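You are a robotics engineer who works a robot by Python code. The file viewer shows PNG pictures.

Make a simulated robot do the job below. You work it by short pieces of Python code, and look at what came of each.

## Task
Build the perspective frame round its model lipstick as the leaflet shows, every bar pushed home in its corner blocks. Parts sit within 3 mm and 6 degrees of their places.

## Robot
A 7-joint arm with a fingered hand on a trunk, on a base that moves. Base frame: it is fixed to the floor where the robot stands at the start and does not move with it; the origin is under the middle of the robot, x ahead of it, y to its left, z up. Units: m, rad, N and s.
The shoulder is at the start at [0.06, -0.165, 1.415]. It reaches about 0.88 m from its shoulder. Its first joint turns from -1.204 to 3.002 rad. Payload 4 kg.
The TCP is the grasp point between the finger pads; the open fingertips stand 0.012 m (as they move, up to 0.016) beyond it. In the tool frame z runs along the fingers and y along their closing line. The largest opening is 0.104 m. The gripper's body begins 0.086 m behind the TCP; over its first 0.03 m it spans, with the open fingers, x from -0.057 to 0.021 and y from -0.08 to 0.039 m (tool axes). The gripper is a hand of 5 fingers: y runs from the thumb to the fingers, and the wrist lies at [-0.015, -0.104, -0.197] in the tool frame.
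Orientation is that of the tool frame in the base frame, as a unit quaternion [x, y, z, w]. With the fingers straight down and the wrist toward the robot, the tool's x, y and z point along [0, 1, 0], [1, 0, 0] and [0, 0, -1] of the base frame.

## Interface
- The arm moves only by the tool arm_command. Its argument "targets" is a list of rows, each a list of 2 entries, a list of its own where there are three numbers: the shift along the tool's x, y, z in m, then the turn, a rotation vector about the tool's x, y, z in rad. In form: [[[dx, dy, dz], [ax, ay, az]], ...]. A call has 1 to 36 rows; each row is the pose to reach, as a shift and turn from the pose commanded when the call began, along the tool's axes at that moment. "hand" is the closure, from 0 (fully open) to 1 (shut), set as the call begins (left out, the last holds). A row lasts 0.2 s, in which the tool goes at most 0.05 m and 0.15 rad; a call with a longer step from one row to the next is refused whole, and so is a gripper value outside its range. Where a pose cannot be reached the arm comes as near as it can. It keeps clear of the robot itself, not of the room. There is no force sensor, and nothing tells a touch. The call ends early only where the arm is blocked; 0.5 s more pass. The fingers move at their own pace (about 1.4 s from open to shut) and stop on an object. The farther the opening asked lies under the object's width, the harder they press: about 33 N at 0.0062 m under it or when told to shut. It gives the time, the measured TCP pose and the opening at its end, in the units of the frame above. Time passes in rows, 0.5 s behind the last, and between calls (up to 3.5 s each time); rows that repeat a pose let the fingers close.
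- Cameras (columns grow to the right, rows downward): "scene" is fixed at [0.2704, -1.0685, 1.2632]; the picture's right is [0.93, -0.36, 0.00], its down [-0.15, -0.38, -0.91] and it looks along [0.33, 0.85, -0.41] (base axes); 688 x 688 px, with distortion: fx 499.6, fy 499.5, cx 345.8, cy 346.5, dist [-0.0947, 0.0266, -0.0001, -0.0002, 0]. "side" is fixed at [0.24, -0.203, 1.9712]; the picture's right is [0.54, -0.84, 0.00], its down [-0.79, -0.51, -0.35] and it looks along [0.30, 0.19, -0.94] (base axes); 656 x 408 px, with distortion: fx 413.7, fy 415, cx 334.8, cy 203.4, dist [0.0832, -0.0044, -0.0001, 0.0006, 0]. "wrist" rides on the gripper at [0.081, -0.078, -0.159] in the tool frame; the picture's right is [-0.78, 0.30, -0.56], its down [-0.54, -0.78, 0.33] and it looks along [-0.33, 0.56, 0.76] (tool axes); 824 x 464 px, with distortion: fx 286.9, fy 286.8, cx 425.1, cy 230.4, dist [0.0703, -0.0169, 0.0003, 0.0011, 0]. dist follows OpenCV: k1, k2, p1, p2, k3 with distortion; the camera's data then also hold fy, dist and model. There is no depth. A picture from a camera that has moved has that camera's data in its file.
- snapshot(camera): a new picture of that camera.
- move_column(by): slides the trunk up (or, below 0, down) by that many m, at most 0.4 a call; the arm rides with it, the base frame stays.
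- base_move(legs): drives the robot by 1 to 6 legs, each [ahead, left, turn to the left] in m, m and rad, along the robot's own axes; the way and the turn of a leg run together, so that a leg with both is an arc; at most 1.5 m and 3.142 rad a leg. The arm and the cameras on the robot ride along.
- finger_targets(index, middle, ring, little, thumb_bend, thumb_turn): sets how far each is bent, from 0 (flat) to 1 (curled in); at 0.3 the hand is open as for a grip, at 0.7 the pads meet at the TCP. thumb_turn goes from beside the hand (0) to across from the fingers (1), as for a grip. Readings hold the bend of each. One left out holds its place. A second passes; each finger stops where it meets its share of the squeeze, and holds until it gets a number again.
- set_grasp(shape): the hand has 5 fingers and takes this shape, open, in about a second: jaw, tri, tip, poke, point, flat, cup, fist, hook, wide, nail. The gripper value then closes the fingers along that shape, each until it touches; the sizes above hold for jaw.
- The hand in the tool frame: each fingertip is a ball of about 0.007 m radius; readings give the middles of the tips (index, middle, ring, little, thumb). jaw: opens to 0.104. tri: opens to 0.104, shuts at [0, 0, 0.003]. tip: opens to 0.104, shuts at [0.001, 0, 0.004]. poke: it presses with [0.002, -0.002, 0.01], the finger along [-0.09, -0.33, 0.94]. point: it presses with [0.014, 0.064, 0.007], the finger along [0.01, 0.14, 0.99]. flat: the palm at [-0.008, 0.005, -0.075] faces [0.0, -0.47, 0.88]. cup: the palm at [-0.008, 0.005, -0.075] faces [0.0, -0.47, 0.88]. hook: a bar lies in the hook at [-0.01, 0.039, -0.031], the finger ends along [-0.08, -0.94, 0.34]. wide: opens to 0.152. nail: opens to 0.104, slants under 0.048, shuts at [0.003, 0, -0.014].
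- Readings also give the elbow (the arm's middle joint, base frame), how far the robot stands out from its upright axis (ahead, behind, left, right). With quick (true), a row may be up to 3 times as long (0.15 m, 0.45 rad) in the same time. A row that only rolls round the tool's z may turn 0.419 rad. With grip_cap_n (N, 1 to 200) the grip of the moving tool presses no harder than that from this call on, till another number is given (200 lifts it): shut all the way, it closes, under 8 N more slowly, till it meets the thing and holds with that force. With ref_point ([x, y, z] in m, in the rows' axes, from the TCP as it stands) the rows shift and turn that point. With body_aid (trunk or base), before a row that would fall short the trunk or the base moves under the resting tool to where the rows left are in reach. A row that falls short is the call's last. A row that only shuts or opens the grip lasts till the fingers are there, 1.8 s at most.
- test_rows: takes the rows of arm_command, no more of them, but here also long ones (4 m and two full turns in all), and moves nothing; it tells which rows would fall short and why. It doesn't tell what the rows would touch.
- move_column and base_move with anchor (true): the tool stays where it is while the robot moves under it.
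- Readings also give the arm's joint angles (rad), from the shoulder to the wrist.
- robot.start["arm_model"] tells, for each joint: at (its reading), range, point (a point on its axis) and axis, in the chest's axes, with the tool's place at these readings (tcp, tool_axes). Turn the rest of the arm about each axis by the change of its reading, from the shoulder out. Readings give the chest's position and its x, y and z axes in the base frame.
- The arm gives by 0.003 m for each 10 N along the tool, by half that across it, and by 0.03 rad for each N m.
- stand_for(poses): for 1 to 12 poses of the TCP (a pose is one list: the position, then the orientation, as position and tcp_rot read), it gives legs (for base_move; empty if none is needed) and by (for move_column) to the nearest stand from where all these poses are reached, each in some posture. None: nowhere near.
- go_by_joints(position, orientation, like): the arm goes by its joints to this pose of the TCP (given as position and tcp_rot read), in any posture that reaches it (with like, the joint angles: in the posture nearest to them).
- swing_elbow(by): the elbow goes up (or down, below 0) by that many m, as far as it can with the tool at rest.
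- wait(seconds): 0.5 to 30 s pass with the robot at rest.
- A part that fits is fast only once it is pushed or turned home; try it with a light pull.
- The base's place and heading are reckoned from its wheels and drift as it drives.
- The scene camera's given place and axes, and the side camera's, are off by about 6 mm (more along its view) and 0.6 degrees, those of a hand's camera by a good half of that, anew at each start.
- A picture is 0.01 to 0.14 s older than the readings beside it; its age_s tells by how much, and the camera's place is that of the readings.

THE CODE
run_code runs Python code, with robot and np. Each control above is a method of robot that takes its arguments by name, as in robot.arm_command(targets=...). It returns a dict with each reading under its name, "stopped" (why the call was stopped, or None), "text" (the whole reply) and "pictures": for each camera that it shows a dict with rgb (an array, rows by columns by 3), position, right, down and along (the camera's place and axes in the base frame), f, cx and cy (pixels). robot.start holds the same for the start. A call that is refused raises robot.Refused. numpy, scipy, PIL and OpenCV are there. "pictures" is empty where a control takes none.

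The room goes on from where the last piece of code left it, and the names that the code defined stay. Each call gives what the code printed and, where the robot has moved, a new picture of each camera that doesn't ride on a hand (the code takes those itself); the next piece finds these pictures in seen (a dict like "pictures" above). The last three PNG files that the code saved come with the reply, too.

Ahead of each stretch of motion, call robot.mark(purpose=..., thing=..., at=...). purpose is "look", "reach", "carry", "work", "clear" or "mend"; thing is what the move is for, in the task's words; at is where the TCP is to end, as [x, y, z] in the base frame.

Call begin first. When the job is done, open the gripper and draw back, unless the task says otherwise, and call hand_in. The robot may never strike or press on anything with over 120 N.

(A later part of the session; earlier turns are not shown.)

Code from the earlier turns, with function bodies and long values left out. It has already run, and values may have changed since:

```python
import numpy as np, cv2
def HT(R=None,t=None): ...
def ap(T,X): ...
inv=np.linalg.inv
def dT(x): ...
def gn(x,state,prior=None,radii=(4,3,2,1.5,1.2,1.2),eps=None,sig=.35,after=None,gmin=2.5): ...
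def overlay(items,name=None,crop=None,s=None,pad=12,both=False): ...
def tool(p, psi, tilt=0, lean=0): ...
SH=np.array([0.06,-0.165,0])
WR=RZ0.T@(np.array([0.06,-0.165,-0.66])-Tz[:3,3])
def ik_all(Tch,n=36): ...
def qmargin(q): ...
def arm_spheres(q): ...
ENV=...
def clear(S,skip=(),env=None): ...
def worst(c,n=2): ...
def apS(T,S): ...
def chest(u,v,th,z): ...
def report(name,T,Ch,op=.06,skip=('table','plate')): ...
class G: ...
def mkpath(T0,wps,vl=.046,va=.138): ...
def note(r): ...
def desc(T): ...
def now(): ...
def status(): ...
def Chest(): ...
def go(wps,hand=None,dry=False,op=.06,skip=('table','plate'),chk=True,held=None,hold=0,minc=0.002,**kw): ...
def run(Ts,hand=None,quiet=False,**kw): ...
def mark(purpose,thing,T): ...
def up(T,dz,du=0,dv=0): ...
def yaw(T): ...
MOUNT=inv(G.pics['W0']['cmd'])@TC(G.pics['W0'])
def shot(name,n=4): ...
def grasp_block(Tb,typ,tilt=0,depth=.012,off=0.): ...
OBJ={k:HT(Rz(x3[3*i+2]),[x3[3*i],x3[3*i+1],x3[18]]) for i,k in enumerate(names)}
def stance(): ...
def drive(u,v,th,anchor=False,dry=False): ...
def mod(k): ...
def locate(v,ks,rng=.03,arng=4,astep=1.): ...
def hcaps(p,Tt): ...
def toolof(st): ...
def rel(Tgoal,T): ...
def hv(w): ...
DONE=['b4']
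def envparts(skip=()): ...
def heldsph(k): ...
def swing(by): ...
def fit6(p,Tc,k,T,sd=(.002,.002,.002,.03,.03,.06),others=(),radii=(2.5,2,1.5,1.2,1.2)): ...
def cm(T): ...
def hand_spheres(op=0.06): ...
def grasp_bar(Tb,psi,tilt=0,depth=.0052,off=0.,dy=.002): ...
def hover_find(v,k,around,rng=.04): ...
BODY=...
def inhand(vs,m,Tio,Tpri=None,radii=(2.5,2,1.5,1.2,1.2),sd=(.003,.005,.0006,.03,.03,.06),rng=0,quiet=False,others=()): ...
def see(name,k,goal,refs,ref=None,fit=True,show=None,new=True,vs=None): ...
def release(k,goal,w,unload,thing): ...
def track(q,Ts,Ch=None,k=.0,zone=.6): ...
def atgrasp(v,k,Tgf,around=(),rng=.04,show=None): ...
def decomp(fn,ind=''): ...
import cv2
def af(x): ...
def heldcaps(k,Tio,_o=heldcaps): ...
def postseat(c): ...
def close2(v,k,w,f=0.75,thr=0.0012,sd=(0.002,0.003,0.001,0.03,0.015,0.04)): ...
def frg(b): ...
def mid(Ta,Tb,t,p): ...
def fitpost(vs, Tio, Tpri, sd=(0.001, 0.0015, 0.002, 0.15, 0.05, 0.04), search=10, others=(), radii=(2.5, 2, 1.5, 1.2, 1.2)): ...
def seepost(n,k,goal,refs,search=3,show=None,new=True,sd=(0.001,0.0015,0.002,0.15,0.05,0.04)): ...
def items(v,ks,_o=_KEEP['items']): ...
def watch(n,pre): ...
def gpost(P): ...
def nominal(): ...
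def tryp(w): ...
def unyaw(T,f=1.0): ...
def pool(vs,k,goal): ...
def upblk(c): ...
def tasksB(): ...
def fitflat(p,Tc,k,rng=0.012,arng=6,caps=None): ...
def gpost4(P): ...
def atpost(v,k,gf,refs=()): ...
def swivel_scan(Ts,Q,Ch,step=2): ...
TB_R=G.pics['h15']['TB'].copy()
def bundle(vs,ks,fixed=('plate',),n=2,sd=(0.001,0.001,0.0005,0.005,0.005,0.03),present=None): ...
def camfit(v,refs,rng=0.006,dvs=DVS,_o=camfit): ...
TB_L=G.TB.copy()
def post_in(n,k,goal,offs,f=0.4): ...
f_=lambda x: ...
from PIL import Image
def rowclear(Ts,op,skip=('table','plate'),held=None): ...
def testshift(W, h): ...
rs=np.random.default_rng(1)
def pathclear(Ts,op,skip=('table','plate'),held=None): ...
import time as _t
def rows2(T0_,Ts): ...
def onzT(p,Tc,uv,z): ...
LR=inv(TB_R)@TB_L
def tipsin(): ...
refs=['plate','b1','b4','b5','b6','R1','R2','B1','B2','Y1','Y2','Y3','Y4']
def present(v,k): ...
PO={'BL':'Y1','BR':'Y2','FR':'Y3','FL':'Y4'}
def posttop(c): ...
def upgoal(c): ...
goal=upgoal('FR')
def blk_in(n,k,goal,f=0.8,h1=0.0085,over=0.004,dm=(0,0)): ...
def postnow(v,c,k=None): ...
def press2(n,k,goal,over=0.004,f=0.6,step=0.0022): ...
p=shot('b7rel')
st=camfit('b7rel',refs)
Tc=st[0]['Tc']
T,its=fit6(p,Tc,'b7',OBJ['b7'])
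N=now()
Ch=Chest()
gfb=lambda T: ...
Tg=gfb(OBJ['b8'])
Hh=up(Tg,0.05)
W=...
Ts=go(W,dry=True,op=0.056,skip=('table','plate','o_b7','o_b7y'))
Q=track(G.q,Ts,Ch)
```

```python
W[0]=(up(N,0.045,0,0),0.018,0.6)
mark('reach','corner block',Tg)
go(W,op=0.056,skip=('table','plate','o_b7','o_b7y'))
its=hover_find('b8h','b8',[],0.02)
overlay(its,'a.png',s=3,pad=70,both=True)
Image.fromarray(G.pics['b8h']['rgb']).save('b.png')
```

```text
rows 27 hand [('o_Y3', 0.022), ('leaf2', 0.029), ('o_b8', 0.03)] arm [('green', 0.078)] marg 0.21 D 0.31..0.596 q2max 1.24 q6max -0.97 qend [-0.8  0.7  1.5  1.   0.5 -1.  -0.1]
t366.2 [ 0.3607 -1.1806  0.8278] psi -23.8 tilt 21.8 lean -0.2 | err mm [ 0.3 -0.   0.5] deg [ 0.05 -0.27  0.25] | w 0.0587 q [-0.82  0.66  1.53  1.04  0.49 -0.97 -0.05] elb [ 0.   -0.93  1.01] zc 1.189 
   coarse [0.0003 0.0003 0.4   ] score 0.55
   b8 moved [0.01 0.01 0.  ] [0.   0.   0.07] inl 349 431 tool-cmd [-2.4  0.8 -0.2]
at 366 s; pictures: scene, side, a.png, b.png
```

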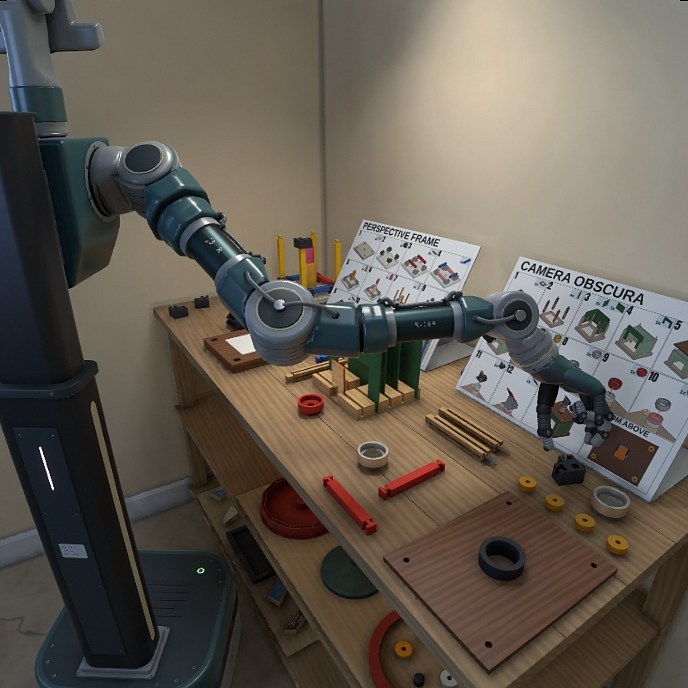

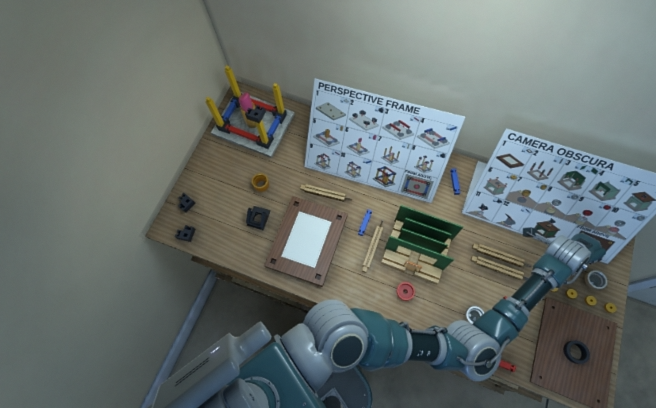

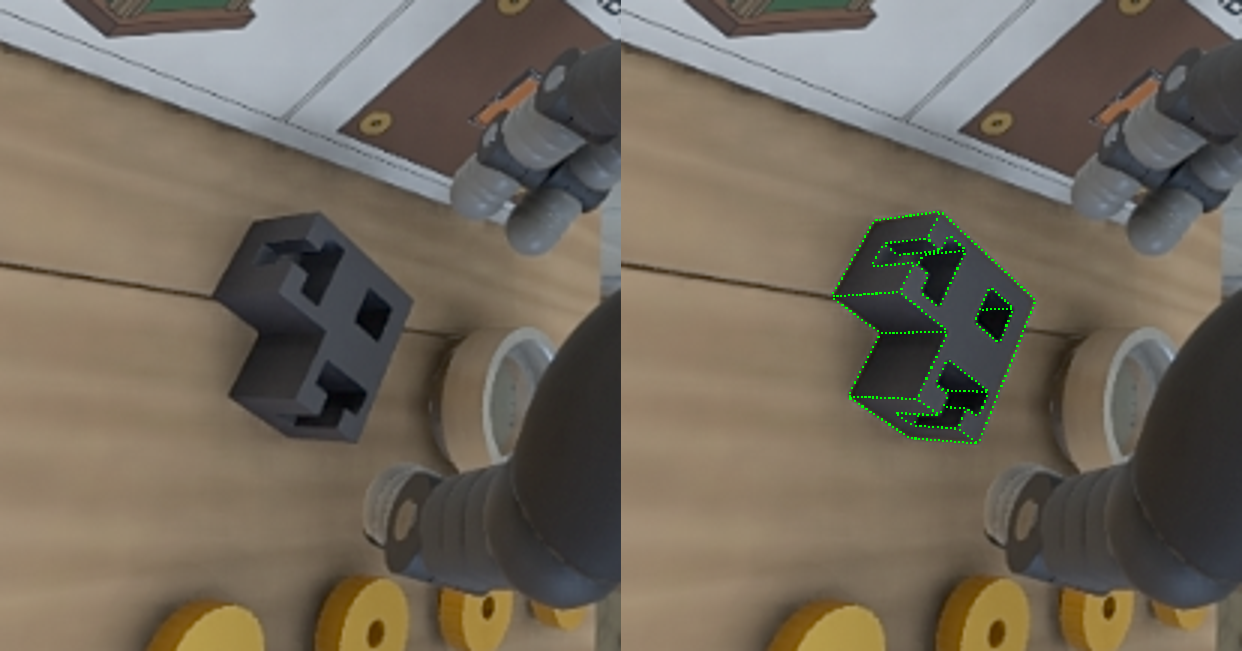

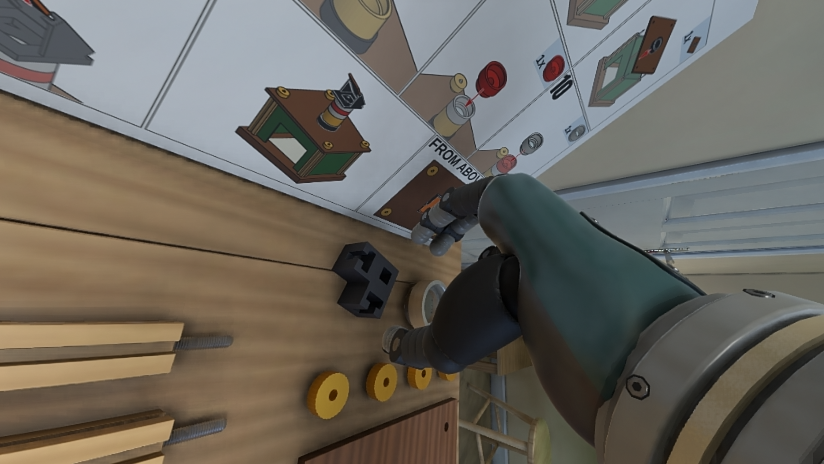

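```python
p=G.pics['b8h']; Tc=its[0]['Tc']
g=cv2.cvtColor(p['rgb'],cv2.COLOR_RGB2HSV).astype(float)
pts=[]
for x in (20,100,200,280,330,370,395):
    y0=int(92+ (x/380)*136); col=g[y0-12:y0+14,x,1]
    i=np.argmax(np.diff(col)); pts.append((x,y0-12+i+0.5))
print(pts); print(np.round(onzT(p,Tc,pts,G.zt+0.001),4))
print(ENV['leaf2'])
print(np.round(OBJ['b8'][:3,3],4))
Tg=gfb(OBJ['b8'])
for op in (0.058,0.054,0.050):
  for dy in (0,-0.002):
    print(op,dy,worst(clear(apS(Tg@HT(None,[0,dy,0]),hand_spheres(op)),('table','plate')),4))
```

```text
[(20, np.float64(97.5)), (100, np.float64(126.5)), (200, np.float64(162.5)), (280, np.float64(191.5)), (330, np.float64(210.5)), (370, np.float64(224.5)), (395, np.float64(234.5))]
[[ 0.411  -1.0141  0.7608]
 [ 0.411  -1.0348  0.7608]
 [ 0.4111 -1.0701  0.7608]
 [ 0.411  -1.1129  0.7608]
 [ 0.4102 -1.1516  0.7608]
 [ 0.4105 -1.193   0.7608]
 [ 0.4095 -1.2261  0.7608]]
(array([[ 0.0024,  0.4996, -0.8663,  0.4853],
       [-1.    ,  0.0012, -0.0021, -1.0873],
       [ 0.    ,  0.8663,  0.4996,  0.8915],
       [ 0.    ,  0.    ,  0.    ,  1.    ]]), array([0.2095, 0.1506, 0.003 ]))
[ 0.365  -1.1925  0.7856]
0.058 0 [('leaf2', 0.003), ('o_b8', 0.008), ('o_b8y', 0.008), ('nuts', 0.017)]
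0.058 -0.002 [('leaf2', 0.005), ('o_b8', 0.006), ('o_b8y', 0.006), ('nuts', 0.016)]
0.054 0 [('leaf2', 0.004), ('o_b8', 0.006), ('o_b8y', 0.006), ('nuts', 0.019)]
0.054 -0.002 [('o_b8', 0.004), ('o_b8y', 0.004), ('leaf2', 0.006), ('nuts', 0.017)]
0.05 0 [('o_b8', 0.004), ('o_b8y', 0.004), ('leaf2', 0.006), ('nuts', 0.021)]
0.05 -0.002 [('o_b8', 0.002), ('o_b8y', 0.002), ('leaf2', 0.007), ('nuts', 0.019)]
at 366 s; pictures: none, as the robot has not moved
```

```python
envparts(skip=('tip','case'))
G.off0=np.array([-0.0024,0.0010,-0.0006])
A=cm(Tg@HT(None,[0,-0.0012,0])); print(desc(A))
go([(up(A,0.02),0.01,0.5),(A,0,0.25)],hand=hv(0.0535),op=0.054,skip=('table','plate','o_b8','o_b8y'),hold=1,minc=0.0)
ok=atgrasp('b8g','b8',gfb,[],0.01,show='a.png'); print(ok)
Image.fromarray(G.pics['b8g']['rgb']).save('b.png')
```

```text
[ 0.3618 -1.1811  0.7779] psi -23.9 tilt 22.0 lean -0.0
  rows 5 hand [('leaf2', 0.004), ('nuts', 0.021), ('lens2', 0.035)] arm [('green', 0.137)] marg 0.35 D 0.60..0.610 q2max 0.67 q6max -0.85 qend [-0.7  0.7  1.5  0.9  0.5 -0.8 -0.1]
t367.4 [ 0.3614 -1.1813  0.7768] psi -23.8 tilt 21.8 lean -0.2 | err mm [-0.4 -0.2 -1.1] deg [ 0.05 -0.27  0.18] | w 0.0530 q [-0.75  0.66  1.46  0.92  0.46 -0.84 -0.06] elb [ 0.01 -0.92  1.  ] zc 1.189 
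  moved [0.34 0.2  0.  ] [0.   0.   0.12] 254/341 tool-cmd [-2.4   1.   -1.25] to go (tool) [ 0.   1.4 -0.7] [ 0.2 -0.2  0. ]
True
at 367 s; pictures: scene, side, a.png, b.png
```

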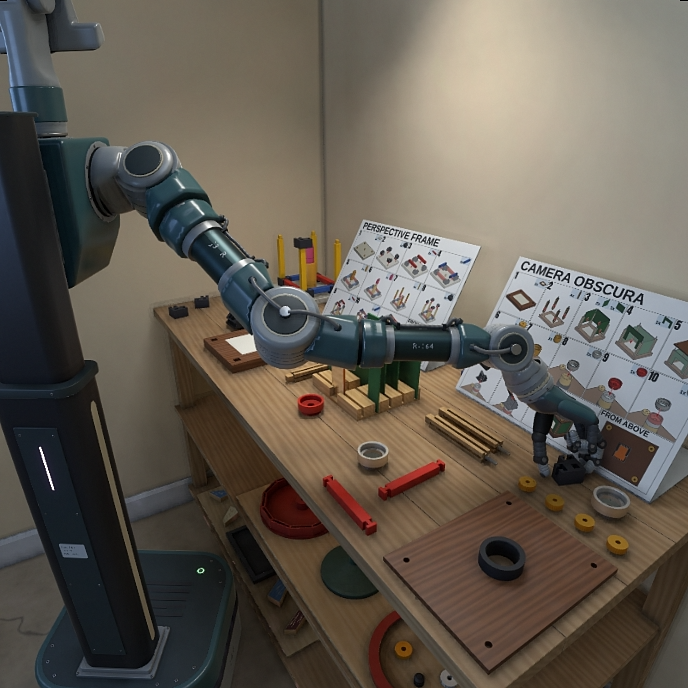

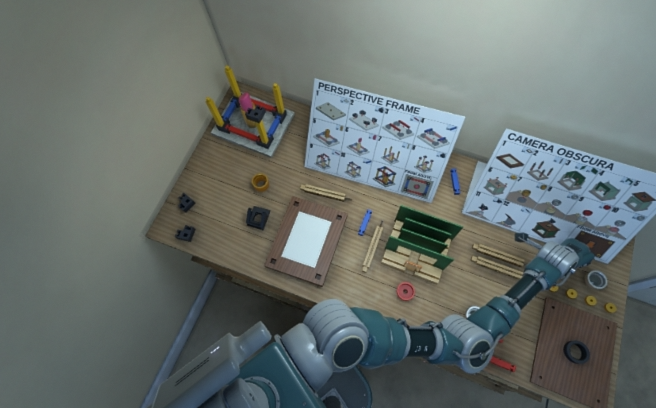

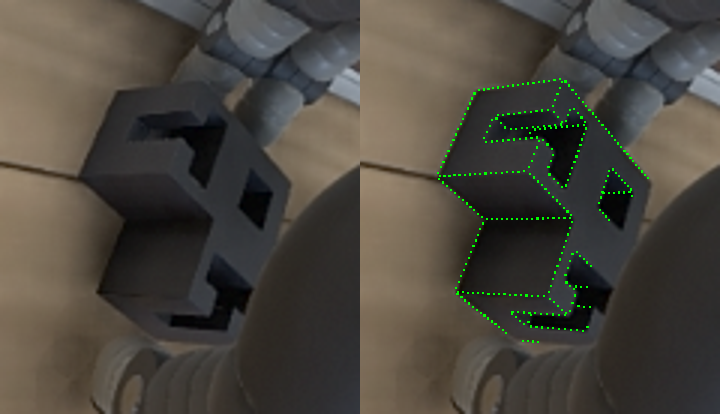

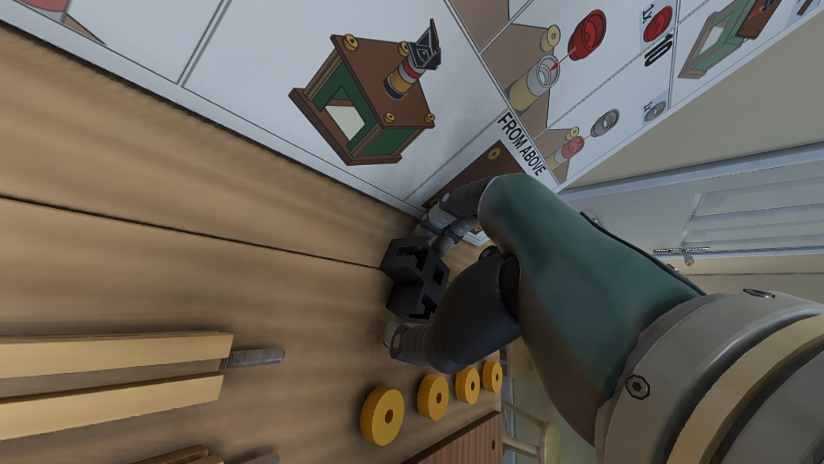

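```python
it=close2('b8c','b8',0.033,thr=0.002)
note(robot.finger_targets(little=1.0)); status()
shot('b8f'); G.Tio,it=inhand('b8f',mod('b8'),G.Tio,G.Tpri,sd=G.sd,rng=0.004)
overlay(it,'a.png',s=4,pad=30,both=True)
print(tipsin())
goal=upgoal('BL'); print(goal[:3,3],yaw(goal)); print(desc(goal@inv(G.Tio)))
print(stance())
def barpose(k1,k2):
    a=upgoal(k1)[:3,3]; b=upgoal(k2)[:3,3]; x=(b-a); x[2]=0; x/=np.linalg.norm(x)
    return HT(np.c_[x,np.cross([0,0,1],x),[0,0,1]],(a+b)/2)
TG={'BL':goal@inv(G.Tio),'b3':grasp_block(OBJ['b3'],0,10),'BR':grasp_block(upgoal('BR'),0,10),'b2':grasp_block(OBJ['b2'],90,-23),'FL':grasp_block(upgoal('FL'),90,-23),
 'R3':grasp_bar(OBJ['R3'],0,0),'R3t':grasp_bar(OBJ['R3'],0,12),'R4':grasp_bar(OBJ['R4'],-88,-15),'Rf':grasp_bar(barpose('FR','FL'),0,0),'Rft':grasp_bar(barpose('FR','FL'),0,12),'Rb':grasp_bar(barpose('BR','BL'),0,-15),
 'B3':grasp_bar(OBJ['B3'],88,15),'B3-':grasp_bar(OBJ['B3'],-90,15),'B4':grasp_bar(OBJ['B4'],-65,-15),'Br':grasp_bar(barpose('FR','BR'),88,15),'Bl':grasp_bar(barpose('FL','BL'),88,15)}
for (v,th,z) in [(-0.47,57.85,1.19),(-0.44,57.85,1.19),(-0.41,57.85,1.19),(-0.44,57.85,1.25),(-0.44,70,1.19),(-0.40,45,1.19)]:
    C_=chest(-0.255,v,th,z); print(v,th,z,np.round(ap(C_,SH),3),' '.join('%s %.3f'%(k,np.linalg.norm(ap(inv(C_)@T,WR)-SH)) for k,T in TG.items()))
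```

```text
inhand ['b8c'] d mm [-0.3 -3.  -0.4] deg [-0.3 -0.1  1.5] sd [0.16 0.22 0.38] [0.29 0.32 0.24] 252 222 0.127
t368.7 [ 0.3618 -1.1815  0.7767] psi -23.8 tilt 21.8 lean -0.2 | err mm [-0.  -0.4 -1.2] deg [ 0.05 -0.27  0.18] | w 0.0327 q [-0.75  0.66  1.46  0.91  0.46 -0.84 -0.06] elb [ 0.01 -0.92  1.  ] zc 1.189 
t369.6 [ 0.3617 -1.1814  0.7768] psi -23.8 tilt 21.8 lean -0.2 | err mm [-0.1 -0.3 -1.1] deg [ 0.05 -0.27  0.18] | w 0.0369 q [-0.75  0.67  1.46  0.91  0.46 -0.84 -0.06] elb [ 0.01 -0.92  1.  ] zc 1.189 
  inhand ['b8f'] d mm [ 0.3 -3.3 -0. ] deg [0.  0.2 0.1] sd [0.17 0.22 0.39] [0.28 0.31 0.23] 252 227 0.122
[[15.3, -15.9, -15.9], [-0.9, -17.6, -9.6], [7.2, 34.8, -11.4]]
[ 0.5313 -0.0633  0.9586] 178.30233215389126
[ 0.5226 -0.0702  0.9498] psi 88.5 tilt 22.0 lean -0.1
(np.float64(-0.2587240171566265), np.float64(-0.6231965179433453), np.float64(58.43844768951473))
-0.47 57.85 1.19 [-0.083 -0.507  1.19 ] BL 0.640 b3 0.443 BR 0.618 b2 0.448 FL 0.539 R3 0.601 R3t 0.562 R4 0.533 Rf 0.529 Rft 0.559 Rb 0.592 B3 0.439 B3- 0.454 B4 0.594 Br 0.544 Bl 0.620
-0.44 57.85 1.19 [-0.083 -0.477  1.19 ] BL 0.625 b3 0.420 BR 0.610 b2 0.428 FL 0.519 R3 0.629 R3t 0.590 R4 0.559 Rf 0.510 Rft 0.539 Rb 0.577 B3 0.454 B3- 0.455 B4 0.608 Br 0.534 Bl 0.604
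-0.41 57.85 1.19 [-0.083 -0.447  1.19 ] BL 0.611 b3 0.398 BR 0.603 b2 0.410 FL 0.501 R3 0.657 R3t 0.618 R4 0.585 Rf 0.491 Rft 0.519 Rb 0.564 B3 0.470 B3- 0.458 B4 0.623 Br 0.526 Bl 0.589
-0.44 57.85 1.25 [-0.083 -0.477  1.25 ] BL 0.632 b3 0.453 BR 0.617 b2 0.464 FL 0.530 R3 0.652 R3t 0.615 R4 0.586 Rf 0.517 Rft 0.546 Rb 0.585 B3 0.486 B3- 0.487 B4 0.633 Br 0.542 Bl 0.611
-0.44 70 1.19 [-0.079 -0.44   1.19 ] BL 0.604 b3 0.391 BR 0.597 b2 0.403 FL 0.494 R3 0.664 R3t 0.624 R4 0.590 Rf 0.484 Rft 0.511 Rb 0.557 B3 0.471 B3- 0.455 B4 0.623 Br 0.521 Bl 0.582
-0.4 45 1.19 [-0.096 -0.474  1.19 ] BL 0.634 b3 0.423 BR 0.621 b2 0.433 FL 0.527 R3 0.632 R3t 0.593 R4 0.565 Rf 0.518 Rft 0.546 Rb 0.587 B3 0.464 B3- 0.466 B4 0.619 Br 0.545 Bl 0.613
at 370 s; pictures: scene, side, a.png
```

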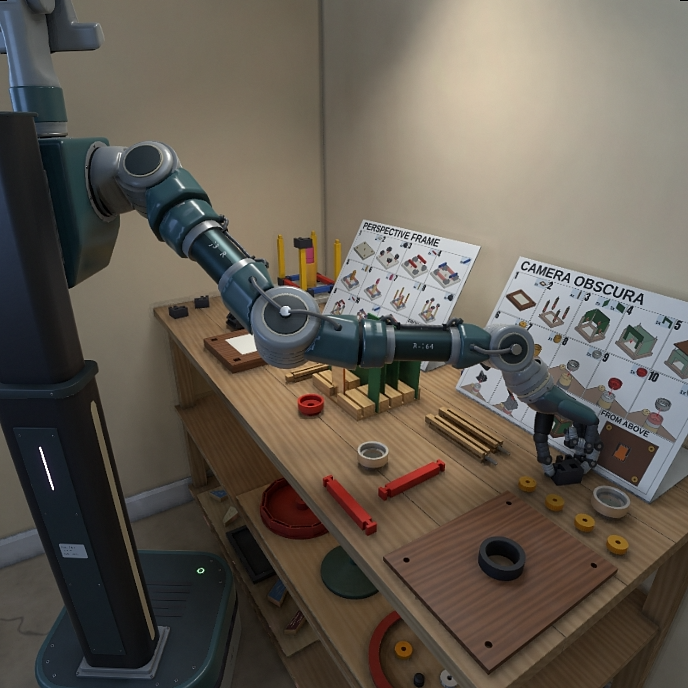

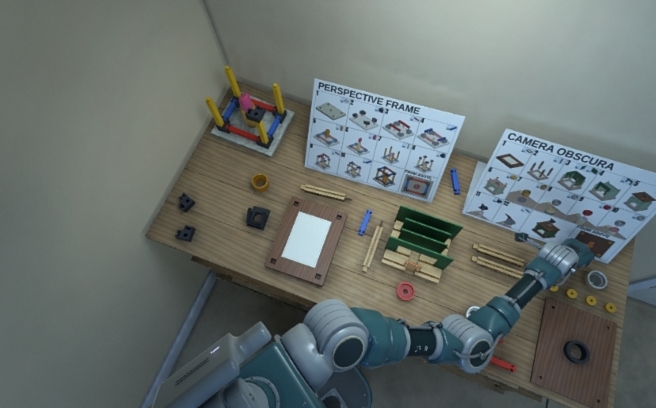

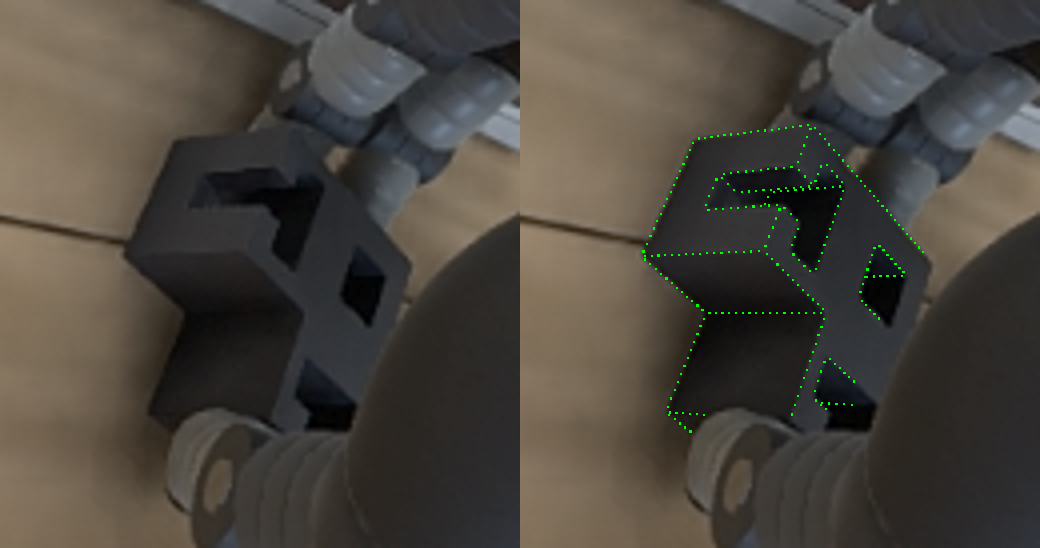

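```python
N=now(); Ch=Chest(); res=[]; hs_=heldsph('b8'); t0_=_t.time(); sk=('table','plate','o_b8','o_b8y')
Tend=tool([.39,-.435,1.0],72,22)
for it in range(200):
    b=[rs.uniform(.30,.37),rs.uniform(-.82,-.72),rs.uniform(.935,.95),rs.uniform(-15,25),rs.uniform(10,25)]
    a=[rs.uniform(.32,.39),rs.uniform(-.62,-.52),rs.uniform(.92,.97),rs.uniform(10,55),rs.uniform(5,30)]
    W=[(up(N,0.07,-0.012,0.008),0.04,0.8),(tool([.335,-1.0,.935],-16,22),0.08,1),(tool(b[:3],b[3],b[4]),0.1,1),(tool(a[:3],a[3],a[4]),0.1,1),(Tend,0,0.8)]
    Ts=mkpath(N,W)
    H=pathclear(Ts[2:],0.04,sk,hs_)
    if min(H.values())<0.018: continue
    Q=track(G.q,Ts,Ch)
    res.append((Q[:,1].max(),len(Ts),min(qmargin(q) for q in Q),b,a,W,Q[-1]))
    if _t.time()-t0_>25: break
res.sort(key=lambda r:r[0]); print(it,len(res))
for r in res[:5]+res[-2:]: print('%.2f'%r[0],r[1],'%.2f'%r[2],*[np.round(x,2) for x in r[3:5]],np.round(r[6],1))
decomp(locate)
```

```text
170 169
1.34 25 0.26 [ 0.33 -0.73  0.94 20.13 10.11] [ 0.34 -0.54  0.92 24.8  12.91] [ 0.   1.3  0.1  1.9  1.  -1.2 -0. ]
1.34 27 0.21 [ 0.3  -0.81  0.95 22.03 20.72] [ 0.37 -0.52  0.93 10.65  7.66] [ 0.   1.3  0.1  1.9  1.  -1.2 -0. ]
1.35 25 0.16 [ 0.3  -0.73  0.94 18.16 13.63] [ 0.33 -0.54  0.92 23.75 14.41] [ 0.   1.3  0.1  1.9  1.  -1.2 -0. ]
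1.38 26 0.34 [ 0.35 -0.82  0.94 17.06 10.85] [ 0.39 -0.55  0.93 19.28  8.26] [ 0.   1.4  0.1  1.9  1.  -1.1 -0. ]
1.38 27 0.34 [ 0.36 -0.77  0.95 21.12 16.96] [ 0.39 -0.52  0.94 12.4   9.13] [ 0.   1.4  0.1  1.9  1.  -1.1 -0. ]
1.55 25 0.15 [ 0.3  -0.73  0.95 -7.4  23.63] [ 0.35 -0.61  0.93 38.94 29.23] [-0.7  1.5  0.7  1.9  1.1 -1.   0.1]
1.71 27 0.17 [ 0.36 -0.79  0.94  1.86 15.32] [ 0.33 -0.53  0.95 12.24 27.29] [-0.1  1.5  0.2  1.9  1.1 -1.   0.1]
def locate (v, ks, rng=0.03, arng=4, astep=1.0) : p=G.pics[v]; if rng FALSE->L218; L128:; for in ks (end L170); k=it; append OBJ[k][(:3,3)]; ->L128; L170:; ks; k=k; D=coarse(items(v,ks),np.mean([],0),rng,arng,astep=astep); p['TB']=(p['TB']@D); L218:; _=scenefit({v:ks},[],stances=[[v]],radii=(2.5, 2, 1.5, 1.2, 1.2)); st=_0; Ds=_1; G.TB=p['TB'].copy(); print('  stance',np.round(stance(),3)); return st; !SWAP; !SWAP; k=?
at 370 s; pictures: none, as the robot has not moved
```

```python
Tend=tool([.38,-.445,.992],60,20)
W=[(up(N,0.07,-0.012,0.008),0.04,0.8),(tool([.335,-1.0,.935],-12,20),0.08,1),(tool([.33,-.75,.945],18,13),0.1,1),(tool([.35,-.56,.935],32,13),0.1,1),(Tend,0,0.8)]
Ts=go(W,dry=True,op=0.04,held=hs_,skip=sk); rowclear(Ts,0.04,sk,hs_)
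Q=track(G.q,Ts,Ch); swivel_scan(Ts[::2],Q[::2],Ch)
for dv in (0,0.05,0.1,0.15,0.2):
    print(dv,worst(clear(apS(up(Ch,0,0,dv),arm_spheres(Q[-1]))),2),worst(clear(apS(up(Tend,0,0,dv),np.r_[hand_spheres(0.04),hs_]),sk),2))
assert Q[:,1].max()<1.45
mark('carry','corner block',LR@goal@inv(G.Tio))
go(W,op=0.04,held=hs_,skip=sk)
for dv in (0,0.05,0.1,0.15,0.2):
    print(dv,worst(clear(apS(up(Chest(),0,0,dv),arm_spheres(G.q))),2))
G.TB=TB_L; print(stance()); drive(-0.255,-0.425,57.85,dry=True)
```

```text
rows 22 hand [('leaf2', 0.017), ('green', 0.026), ('nuts', 0.029)] arm [('green', 0.086)] marg 0.27 D 0.32..0.603 q2max 1.42 q6max -0.89 qend [-0.   1.4  0.1  2.   0.9 -1.2  0.3]
  test: every row is in reach
fingertips at the last pose, as now bent (base frame): [[0.696, 0.17, 0.985], [0.712, 0.166, 0.991], [0.695, 0.139, 1.058], [0.702, 0.135, 1.067], [0.689, 0.119, 0.989]]
    1 [ 0.3594 -1.1795  0.7918] psi -23.9 tilt 22.0 lean 0.0 [('leaf2', 0.017)]
   [ 0.36 -1.18  0.79] pred [ 0.01 -0.93  1.  ] worst 0.032 green [ 0.12 -0.81  0.96]
   [ 0.34 -1.08  0.9 ] pred [-0.04 -0.93  0.99] worst 0.075 green [ 0.04 -0.82  0.92]
   [ 0.33 -0.9   0.94] pred [-0.04 -0.92  0.98] worst 0.083 table [ 0.01 -0.81  0.9 ]
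   [ 0.33 -0.72  0.94] pred [ 0.01 -0.91  0.98] worst 0.068 table [ 0.03 -0.76  0.89]
   [ 0.35 -0.55  0.95] pred [ 0.13 -0.86  1.02] worst 0.063 green [ 0.1  -0.77  0.93]
   [ 0.38 -0.45  0.99] pred [ 0.21 -0.82  1.12] worst 0.037 green [ 0.17 -0.74  0.98]
0 [('green', 0.163), ('mirror', 0.225)] [('leaf1', 0.096), ('o_b7', 0.169)]
0.05 [('green', 0.163), ('mirror', 0.225)] [('leaf1', 0.093), ('o_b7', 0.123)]
0.1 [('green', 0.163), ('mirror', 0.229)] [('o_b7', 0.078), ('o_b7y', 0.078)]
0.15 [('green', 0.165), ('o_b7', 0.241)] [('o_b7', 0.039), ('o_b7y', 0.039)]
0.2 [('green', 0.177), ('o_b7y', 0.223)] [('o_b7', 0.015), ('o_b7y', 0.015)]
  rows 22 hand [('leaf2', 0.017), ('green', 0.026), ('nuts', 0.029)] arm [('green', 0.086)] marg 0.27 D 0.32..0.603 q2max 1.42 q6max -0.89 qend [-0.   1.4  0.1  2.   0.9 -1.2  0.3]
t375.2 [ 0.38  -0.442  0.99 ] psi 60.0 tilt 20.1 lean 0.1 | err mm [-0.  3. -2.] deg [-0.11 -0.01 -0.04] | w 0.0363 q [-0.19  1.52  0.2   1.98  0.98 -1.12  0.38] elb [ 0.21 -0.82  1.17] zc 1.190 
0 [('green', 0.198), ('leaf1', 0.257)]
0.05 [('green', 0.198), ('leaf1', 0.254)]
0.1 [('green', 0.198), ('leaf1', 0.252)]
0.15 [('green', 0.198), ('o_b7', 0.24)]
0.2 [('green', 0.207), ('o_b7', 0.222)]
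(np.float64(-0.252134966185698), np.float64(-0.6131422837595135), np.float64(57.84693765524709))
leg [0.158 0.103 0.   ]
at 375 s; pictures: scene, side
```

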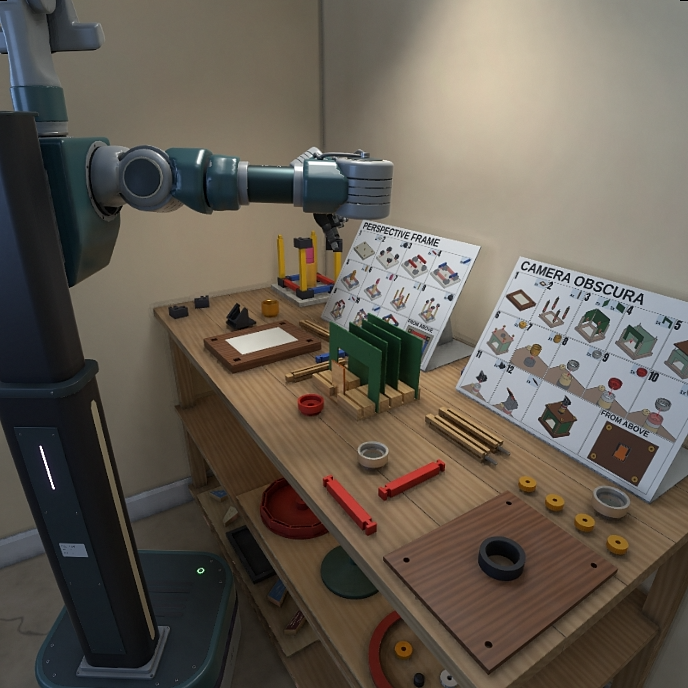

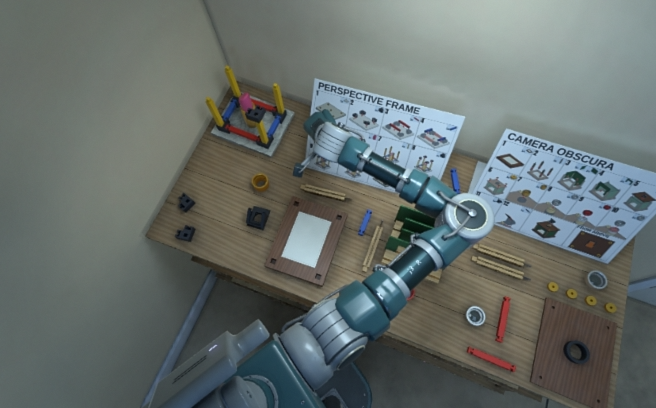

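```python
mark('carry','corner block',goal@inv(G.Tio))
r=drive(-0.255,-0.425,57.85)
p=shot('c0'); p['held']=heldcaps('b8',G.Tio)
TBold=G.TB.copy()
refs=['plate','b1','b4','b5','b6','R1','R2','B1','B2','Y1','Y2','Y3','Y4','b7']
st=locate('c0',refs,0.025,3,1.0)
print(rel(TBold,G.TB))
overlay(st,'a.png',s=2.5,pad=30,both=True); print(desc(now()))
Image.fromarray(p['rgb']).save('b.png')
```

```text
leg [0.158 0.103 0.   ]
stance [-0.256 -0.426 57.63 ] [0.0618, 0.0117, 1.238]
t377.4 [ 0.3821 -0.2582  0.9906] psi 59.1 tilt 20.1 lean 0.3 | err mm [0. 0. 0.] deg [0. 0. 0.] | w 0.0363 q [-0.19  1.52  0.21  1.98  0.97 -1.13  0.37] elb [ 0.21 -0.63  1.17] zc 1.190 
{'n': 2536, 'N': 2987, 'inl': 2168, 'med': 0.185}
   ('s', 0) [ 0.0001  0.0006 -0.025 ] 
   c0 [ 0.4  0.   1.2 -0.1 -2.   0.1]
  stance [-0.255 -0.427 57.804]
(array([-0.35,  0.17,  0.  ]), array([ 0.  ,  0.  , -0.17]))
[ 0.3831 -0.2572  0.9906] psi 59.3 tilt 20.1 lean 0.3
at 377 s; pictures: scene, side, a.png, b.png
```

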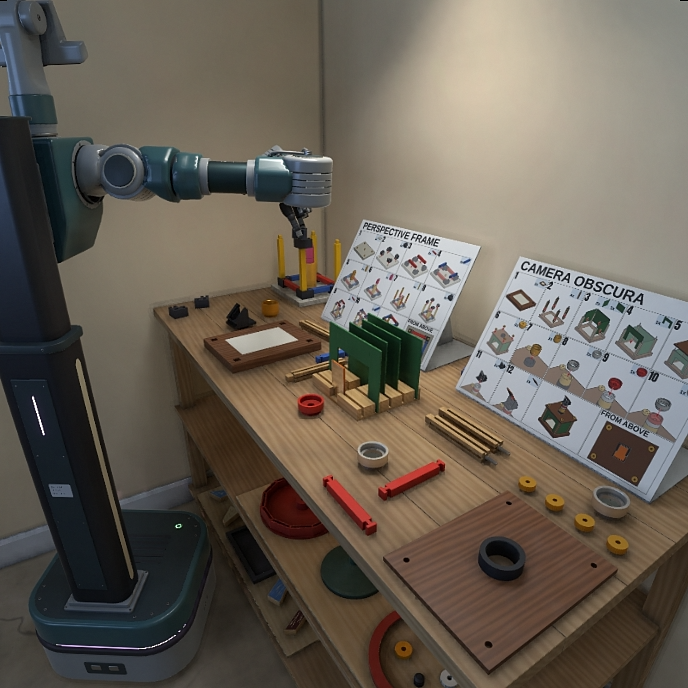

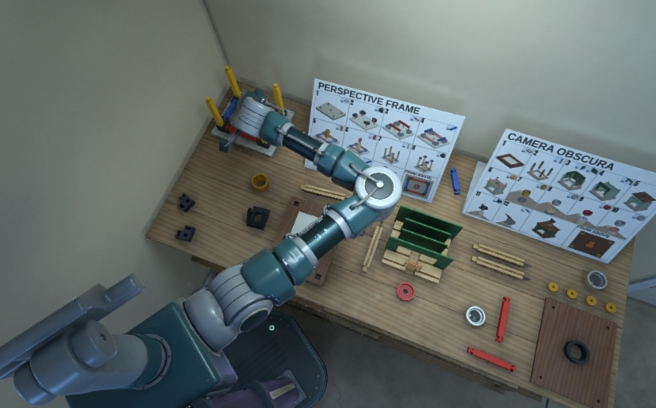

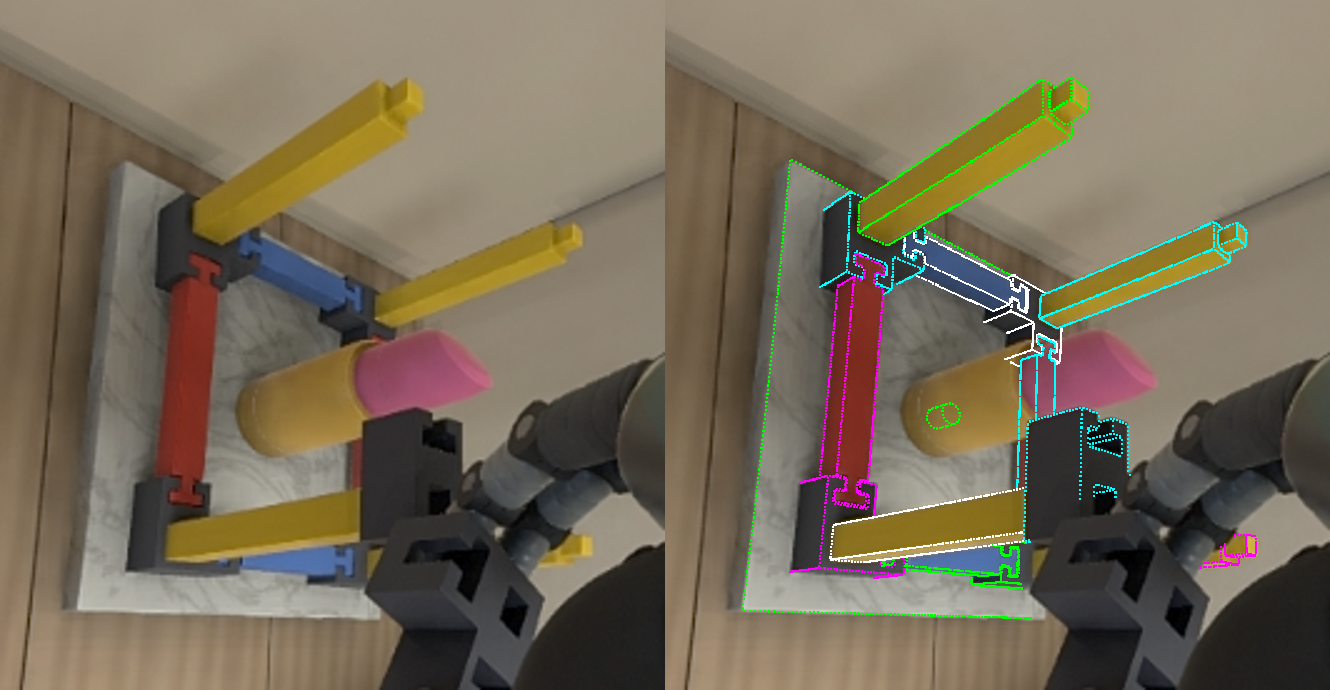

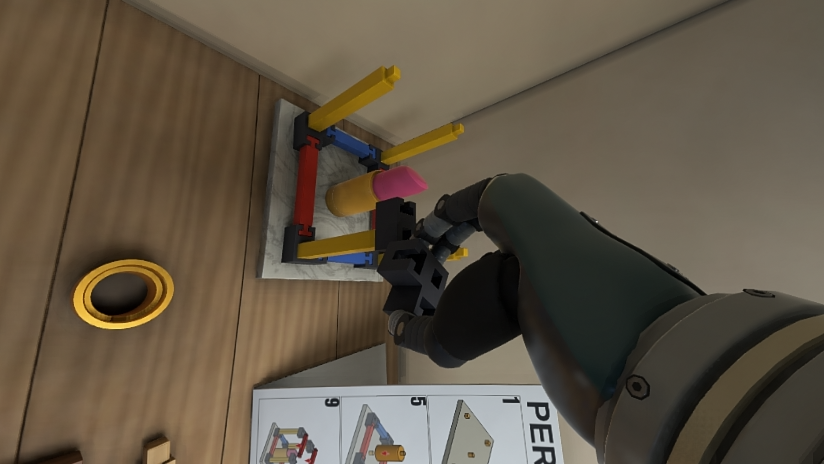

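```python
TB_C=G.TB.copy()
G.Tio,it=inhand('c0',mod('b8'),G.Tio,G.Tpri,sd=G.sd,rng=0.003,others=[(mod(j),inv(toolof(st))@OBJ[j]) for j in DONE])
def present(v,k): return not ((k=='Y3' and v in ('y4rel','y3a','y3b')) or (k=='b7' and v not in ('c0','b7rel')))
bundle(['y4rel','y3a','y3rel','b7a','b7rel','c0'],['Y1','Y2','Y3','Y4','b7'],fixed=('plate','b1','b4','b5','b6','R1','R2','B1','B2'),n=1,sd=(0.001,0.001,0.0005,0.01,0.01,0.02),present=present)
for c in PO: print(c,np.round((posttop(c)-upblk(c)[:3,3]+[0,0,0.026])*1000,2))
envparts(skip=('tip','case'))
goal=upgoal('BL'); N=now(); Ch=Chest(); hs_=heldsph('b8')
Tp=up(goal,0.021)@inv(G.Tio)
W=[(tool([.45,-.16,1.0],76,22),0.05,1),(up(Tp,0.012),0.012,0.6),(Tp,0,0.3)]
Ts=go(W,dry=True,op=0.04,held=hs_,skip=sk); rowclear(Ts,0.04,sk,hs_)
```

```text
inhand ['c0'] d mm [ 0.7 -2.9 -0.3] deg [0.3 0.3 0.3] sd [0.15 0.18 0.33] [0.28 0.29 0.23] 277 258 0.131
pass 0 [11093, 14290]
   Y1 [-0.07  0.02  0.02] [-0.01  0.03  0.29] 1052 1133;   Y2 [ 0.01 -0.05  0.04] [-0.    0.01 -0.08] 1084 1210;   Y3 [0.08 0.01 0.04] [-0.03  0.1  -0.03] 1006 1034;   Y4 [-0.    0.    0.01] [0.01 0.02 0.04] 1829 2005;   b7 [ 0.17  0.33 -0.23] [-0.24  0.01  0.64] 317 402;
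BL [-1.1  -0.4   0.74]
BR [-0.28 -0.16  0.46]
FR [0.38 0.26 0.65]
FL [0.01 0.21 0.4 ]
  rows 10 hand [('o_Y1', 0.004), ('o_b7', 0.013), ('o_b7y', 0.013)] arm [('wallB', 0.106)] marg -0.03 D 0.41..0.617 q2max 2.40 q6max -0.46 qend [-1.2  2.4  0.4  0.9  2.9 -0.5 -1.2]
  test: every row is in reach
fingertips at the last pose, as now bent (base frame): [[0.732, 0.559, 0.965], [0.748, 0.562, 0.972], [0.744, 0.53, 1.038], [0.752, 0.53, 1.047], [0.75, 0.512, 0.969]]
    1 [ 0.3905 -0.2465  0.9916] psi 61.1 tilt 20.3 lean 0.2 [('o_b7', 0.013)]
    2 [ 0.4068 -0.2228  0.9939] psi 65.2 tilt 20.8 lean 0.1 [('o_b7', 0.014)]
    3 [ 0.4301 -0.1891  0.9969] psi 71.0 tilt 21.4 lean 0.0 [('o_b7', 0.017)]
    8 [ 0.5126 -0.0832  0.9852] psi 86.9 tilt 22.1 lean -0.2 [('o_Y1', 0.019)]
    9 [ 0.5223 -0.0712  0.9798] psi 88.6 tilt 22.1 lean -0.3 [('o_Y1', 0.013)]
    10 [ 0.5229 -0.0705  0.9707] psi 88.7 tilt 22.1 lean -0.3 [('o_Y1', 0.004)]
at 377 s; pictures: scene, side
```

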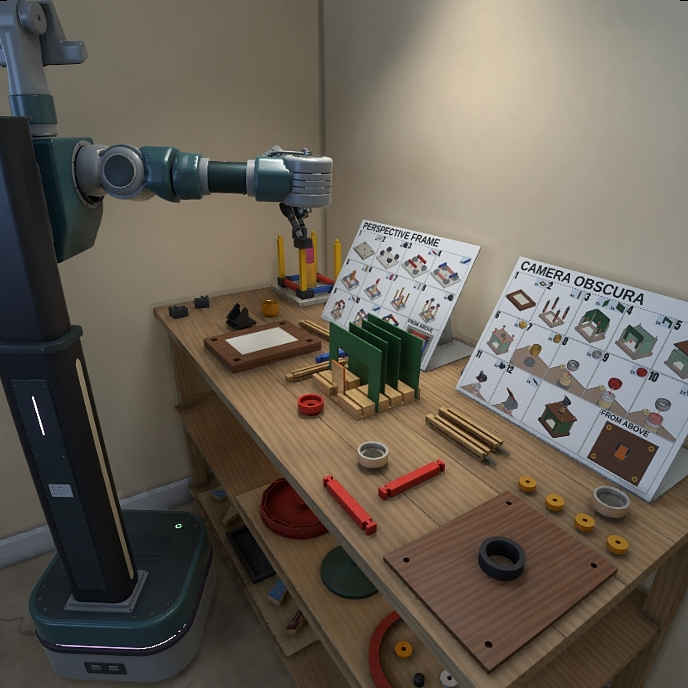

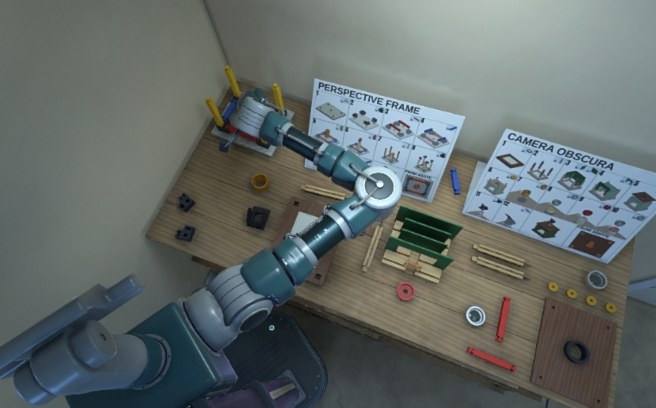

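```python
decomp(swing); decomp(track); decomp(swivel_scan)
Tch=inv(Ch)@N
for s,q in ik_all(Tch):
    if q[5]<0 and qmargin(q)>0.1 and -2.0<s<0:
        Q=track(q,Ts,Ch); el=apS(Ch,arm_spheres(q))
        print(int(np.degrees(s)),np.round(q,2),'end',np.round(Q[-1],1),'clear',worst(clear(el),1))
```

```text
def swing (by) : r=robot.swing_elbow(by=by); note(r); status(); return r
def track (q, Ts, Ch=None, k=0.0, zone=0.6) : if Ch NOT_NONE->L28; ->L30; L28:; L30:; Ch=Ch; out=[]; q=np.array(q,float); L92:; for in Ts (end L1134); T=it; Tc=(inv(Ch)@T); L150:; for in range(25) (end L1062); i=it; _=jac(q); Tn=_0; J=_1; e=np.r_[((Tc[(:3,3)]-Tn[(:3,3)]),Rot.from_matrix((Tc[(:3,:3)]@Tn[(:3,:3)].T)).as_rotvec())]; if (abs(e).max()<0.0003) FALSE->L452; range(25); ->L1066; L452:; dq=(J.T@np.linalg.solve(((J@J.T)+(1e-05*np.eye(6))),e)); m=np.where((dq>0),(QR[(:,1)]-q),(q-QR[(:,0)])); w=(np.clip((m/zone),0.01,1)**2); w[3]=1; dq=(w*(J.T@np.linalg.solve((((J*w)@J.T)+(1e-06*np.eye(6))),e))); q=(q+(dq*min(1,(0.04/(abs(dq).max()+1e-09))))); ->L150; L1062:; Ts; L1066:; out.append(q.copy()); ->L92; L1134:; Chest(); return np.array(out)
def swivel_scan (Ts, Q, Ch, step=2) : out=[]; L58:; for in list(zip(Ts,Q))[::step] (end L822); _=it; T=_0; q=_1; e0=ap(Ch,fk(q)[1][3]); row=[]; L174:; for in ik_all((inv(Ch)@T)) (end L606); _=it; s_=_0; qq=_1; if (qq[5]>0) TRUE->L232; if (qmargin(qq)<0) FALSE->L236; L232:; ->L174; L236:; e=ap(Ch,fk(qq)[1][3]); if (e[2]<(e0[2]+0.02)) TRUE->L324; ->L174; L324:; if (np.linalg.norm((e-e0))<0.17) TRUE->L402; ->L174; L402:; c_=clear(apS(Ch,arm_spheres(qq))); k=min(c_,key=c_.get); row.append((round(c_[k],3),k,np.round(e,2))); ->L174; L606:; ik_all((inv(Ch)@T)); if row TRUE->L630; ->L58; L630:; w=min(row,key=<<lambda>>); out.append(w[0]); CALL_INTRINSIC_1; print(*['  ',np.round(T[(:3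,3)],2),'pred',np.round(e0,2),'worst']+w,**); ->L58; L822:; list(zip(Ts,Q))[::step]; return min(out)
   def <lambda> ('x',) : return x[0]
-110 [-0.15  1.98 -0.18  1.98  1.07 -0.7   0.7 ] end [-1.2  2.4  0.4  0.9  2.9 -0.5 -1.2] clear [('o_b7', 0.224)]
-100 [-0.08  1.84 -0.14  1.98  1.06 -0.83  0.59] end [-1.2  2.4  0.4  0.9  2.9 -0.5 -1.2] clear [('o_b7', 0.224)]
-90 [ 0.01  1.7  -0.12  1.98  1.03 -0.96  0.5 ] end [-1.2  2.4  0.4  0.9  2.9 -0.5 -1.2] clear [('o_b7', 0.224)]
-80 [-0.81  1.56  0.79  1.98  0.99 -1.09  0.4 ] end [-1.2  2.4  0.4  0.9  2.9 -0.5 -1.2] clear [('green', 0.217)]
-80 [ 2.33  1.59 -2.35  1.98  0.99 -1.09  0.4 ] end [ 1.7  0.9 -2.   0.9  2.1 -0.7 -0.9] clear [('green', 0.217)]
-70 [-0.03  1.42  0.12  1.98  0.94 -1.21  0.31] end [ 1.1  0.8 -0.5  0.9  1.  -1.1 -0.9] clear [('green', 0.175)]
-60 [ 0.05  1.28  0.14  1.98  0.87 -1.33  0.21] end [ 1.1  0.7 -0.4  0.9  1.  -1.1 -0.9] clear [('green', 0.141)]
-49 [ 0.12  1.14  0.18  1.98  0.8  -1.44  0.11] end [ 1.1  0.7 -0.4  0.9  0.9 -1.2 -0.9] clear [('green', 0.12)]
-40 [ 0.18  1.    0.23  1.98  0.72 -1.55  0.  ] end [ 1.1  0.7 -0.3  0.9  0.9 -1.2 -0.9] clear [('green', 0.118)]
-29 [ 0.24  0.86  0.28  1.98  0.63 -1.64 -0.12] end [ 1.   0.7 -0.2  0.9  0.8 -1.2 -1. ] clear [('green', 0.117)]
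-20 [ 0.3   0.73  0.34  1.98  0.53 -1.72 -0.24] end [ 1.   0.6 -0.1  0.9  0.7 -1.3 -1. ] clear [('wood', 0.108)]
-10 [ 0.36  0.6   0.4   1.98  0.41 -1.79 -0.38] end [ 1.   0.6  0.   0.9  0.6 -1.3 -1.1] clear [('wood', 0.093)]
at 377 s; pictures: none, as the robot has not moved
```

```python
swing(-0.10)
W=[(tool([.45,-.16,1.002],76,22),0.05,1),(up(Tp,0.012),0.012,0.6),(Tp,0,0.3)]
Ts=mkpath(now(),W); Q=track(G.q,Ts,Chest()); assert Q[:,1].max()<1.5
go(W,op=0.04,held=hs_,skip=sk)
G.Tpri=G.Tio.copy(); G.ref=(0,0,-0.026); G.sd=(0.002,0.003,0.002,0.04,0.04,0.05)
G.crop=(130,130,530,464); G.cs=2.2
st=see('b8a','b8',goal,refs,show='a.png')
postnow('b8a','BL','b8')
Image.fromarray(G.pics['b8a']['rgb']).save('b.png')
```

```text
t378.6 [ 0.3831 -0.2569  0.9906] psi 59.3 tilt 20.0 lean 0.2 | err mm [-0.   0.3  0. ] deg [0.15 0.06 0.02] | w 0.0363 q [ 0.1   1.18  0.17  1.98  0.83 -1.41  0.14] elb [ 0.2  -0.6   1.07] zc 1.190 
  rows 10 hand [('o_Y1', 0.004), ('o_b7', 0.013), ('o_b7y', 0.013)] arm [('wallB', 0.1)] marg 0.57 D 0.41..0.616 q2max 1.18 q6max -1.16 qend [ 1.1  0.7 -0.4  0.9  0.9 -1.2 -0.9]
t381.7 [ 0.5234 -0.071   0.9711] psi 88.6 tilt 22.4 lean -0.2 | err mm [ 0.5 -0.6  0.4] deg [-0.04 -0.29 -0.13] | w 0.0363 q [ 1.06  0.74 -0.39  0.88  0.95 -1.15 -0.91] elb [ 0.23 -0.38  1.08] zc 1.189 
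  b8a part-goal [-0.68 -2.23 19.29] [-0.31 -0.18 -0.18] | tool-cmd [-1.08 -2.08 -1.52] | inhand [-0.2 -0.   0.3] [0.4 0.1 0.1] 214/283
  post BL top moved [ 3.67  1.62 -0.06] sd deg [0.36 0.55 0.37] 244 249
at 382 s; pictures: scene, side, a.png, b.png
```

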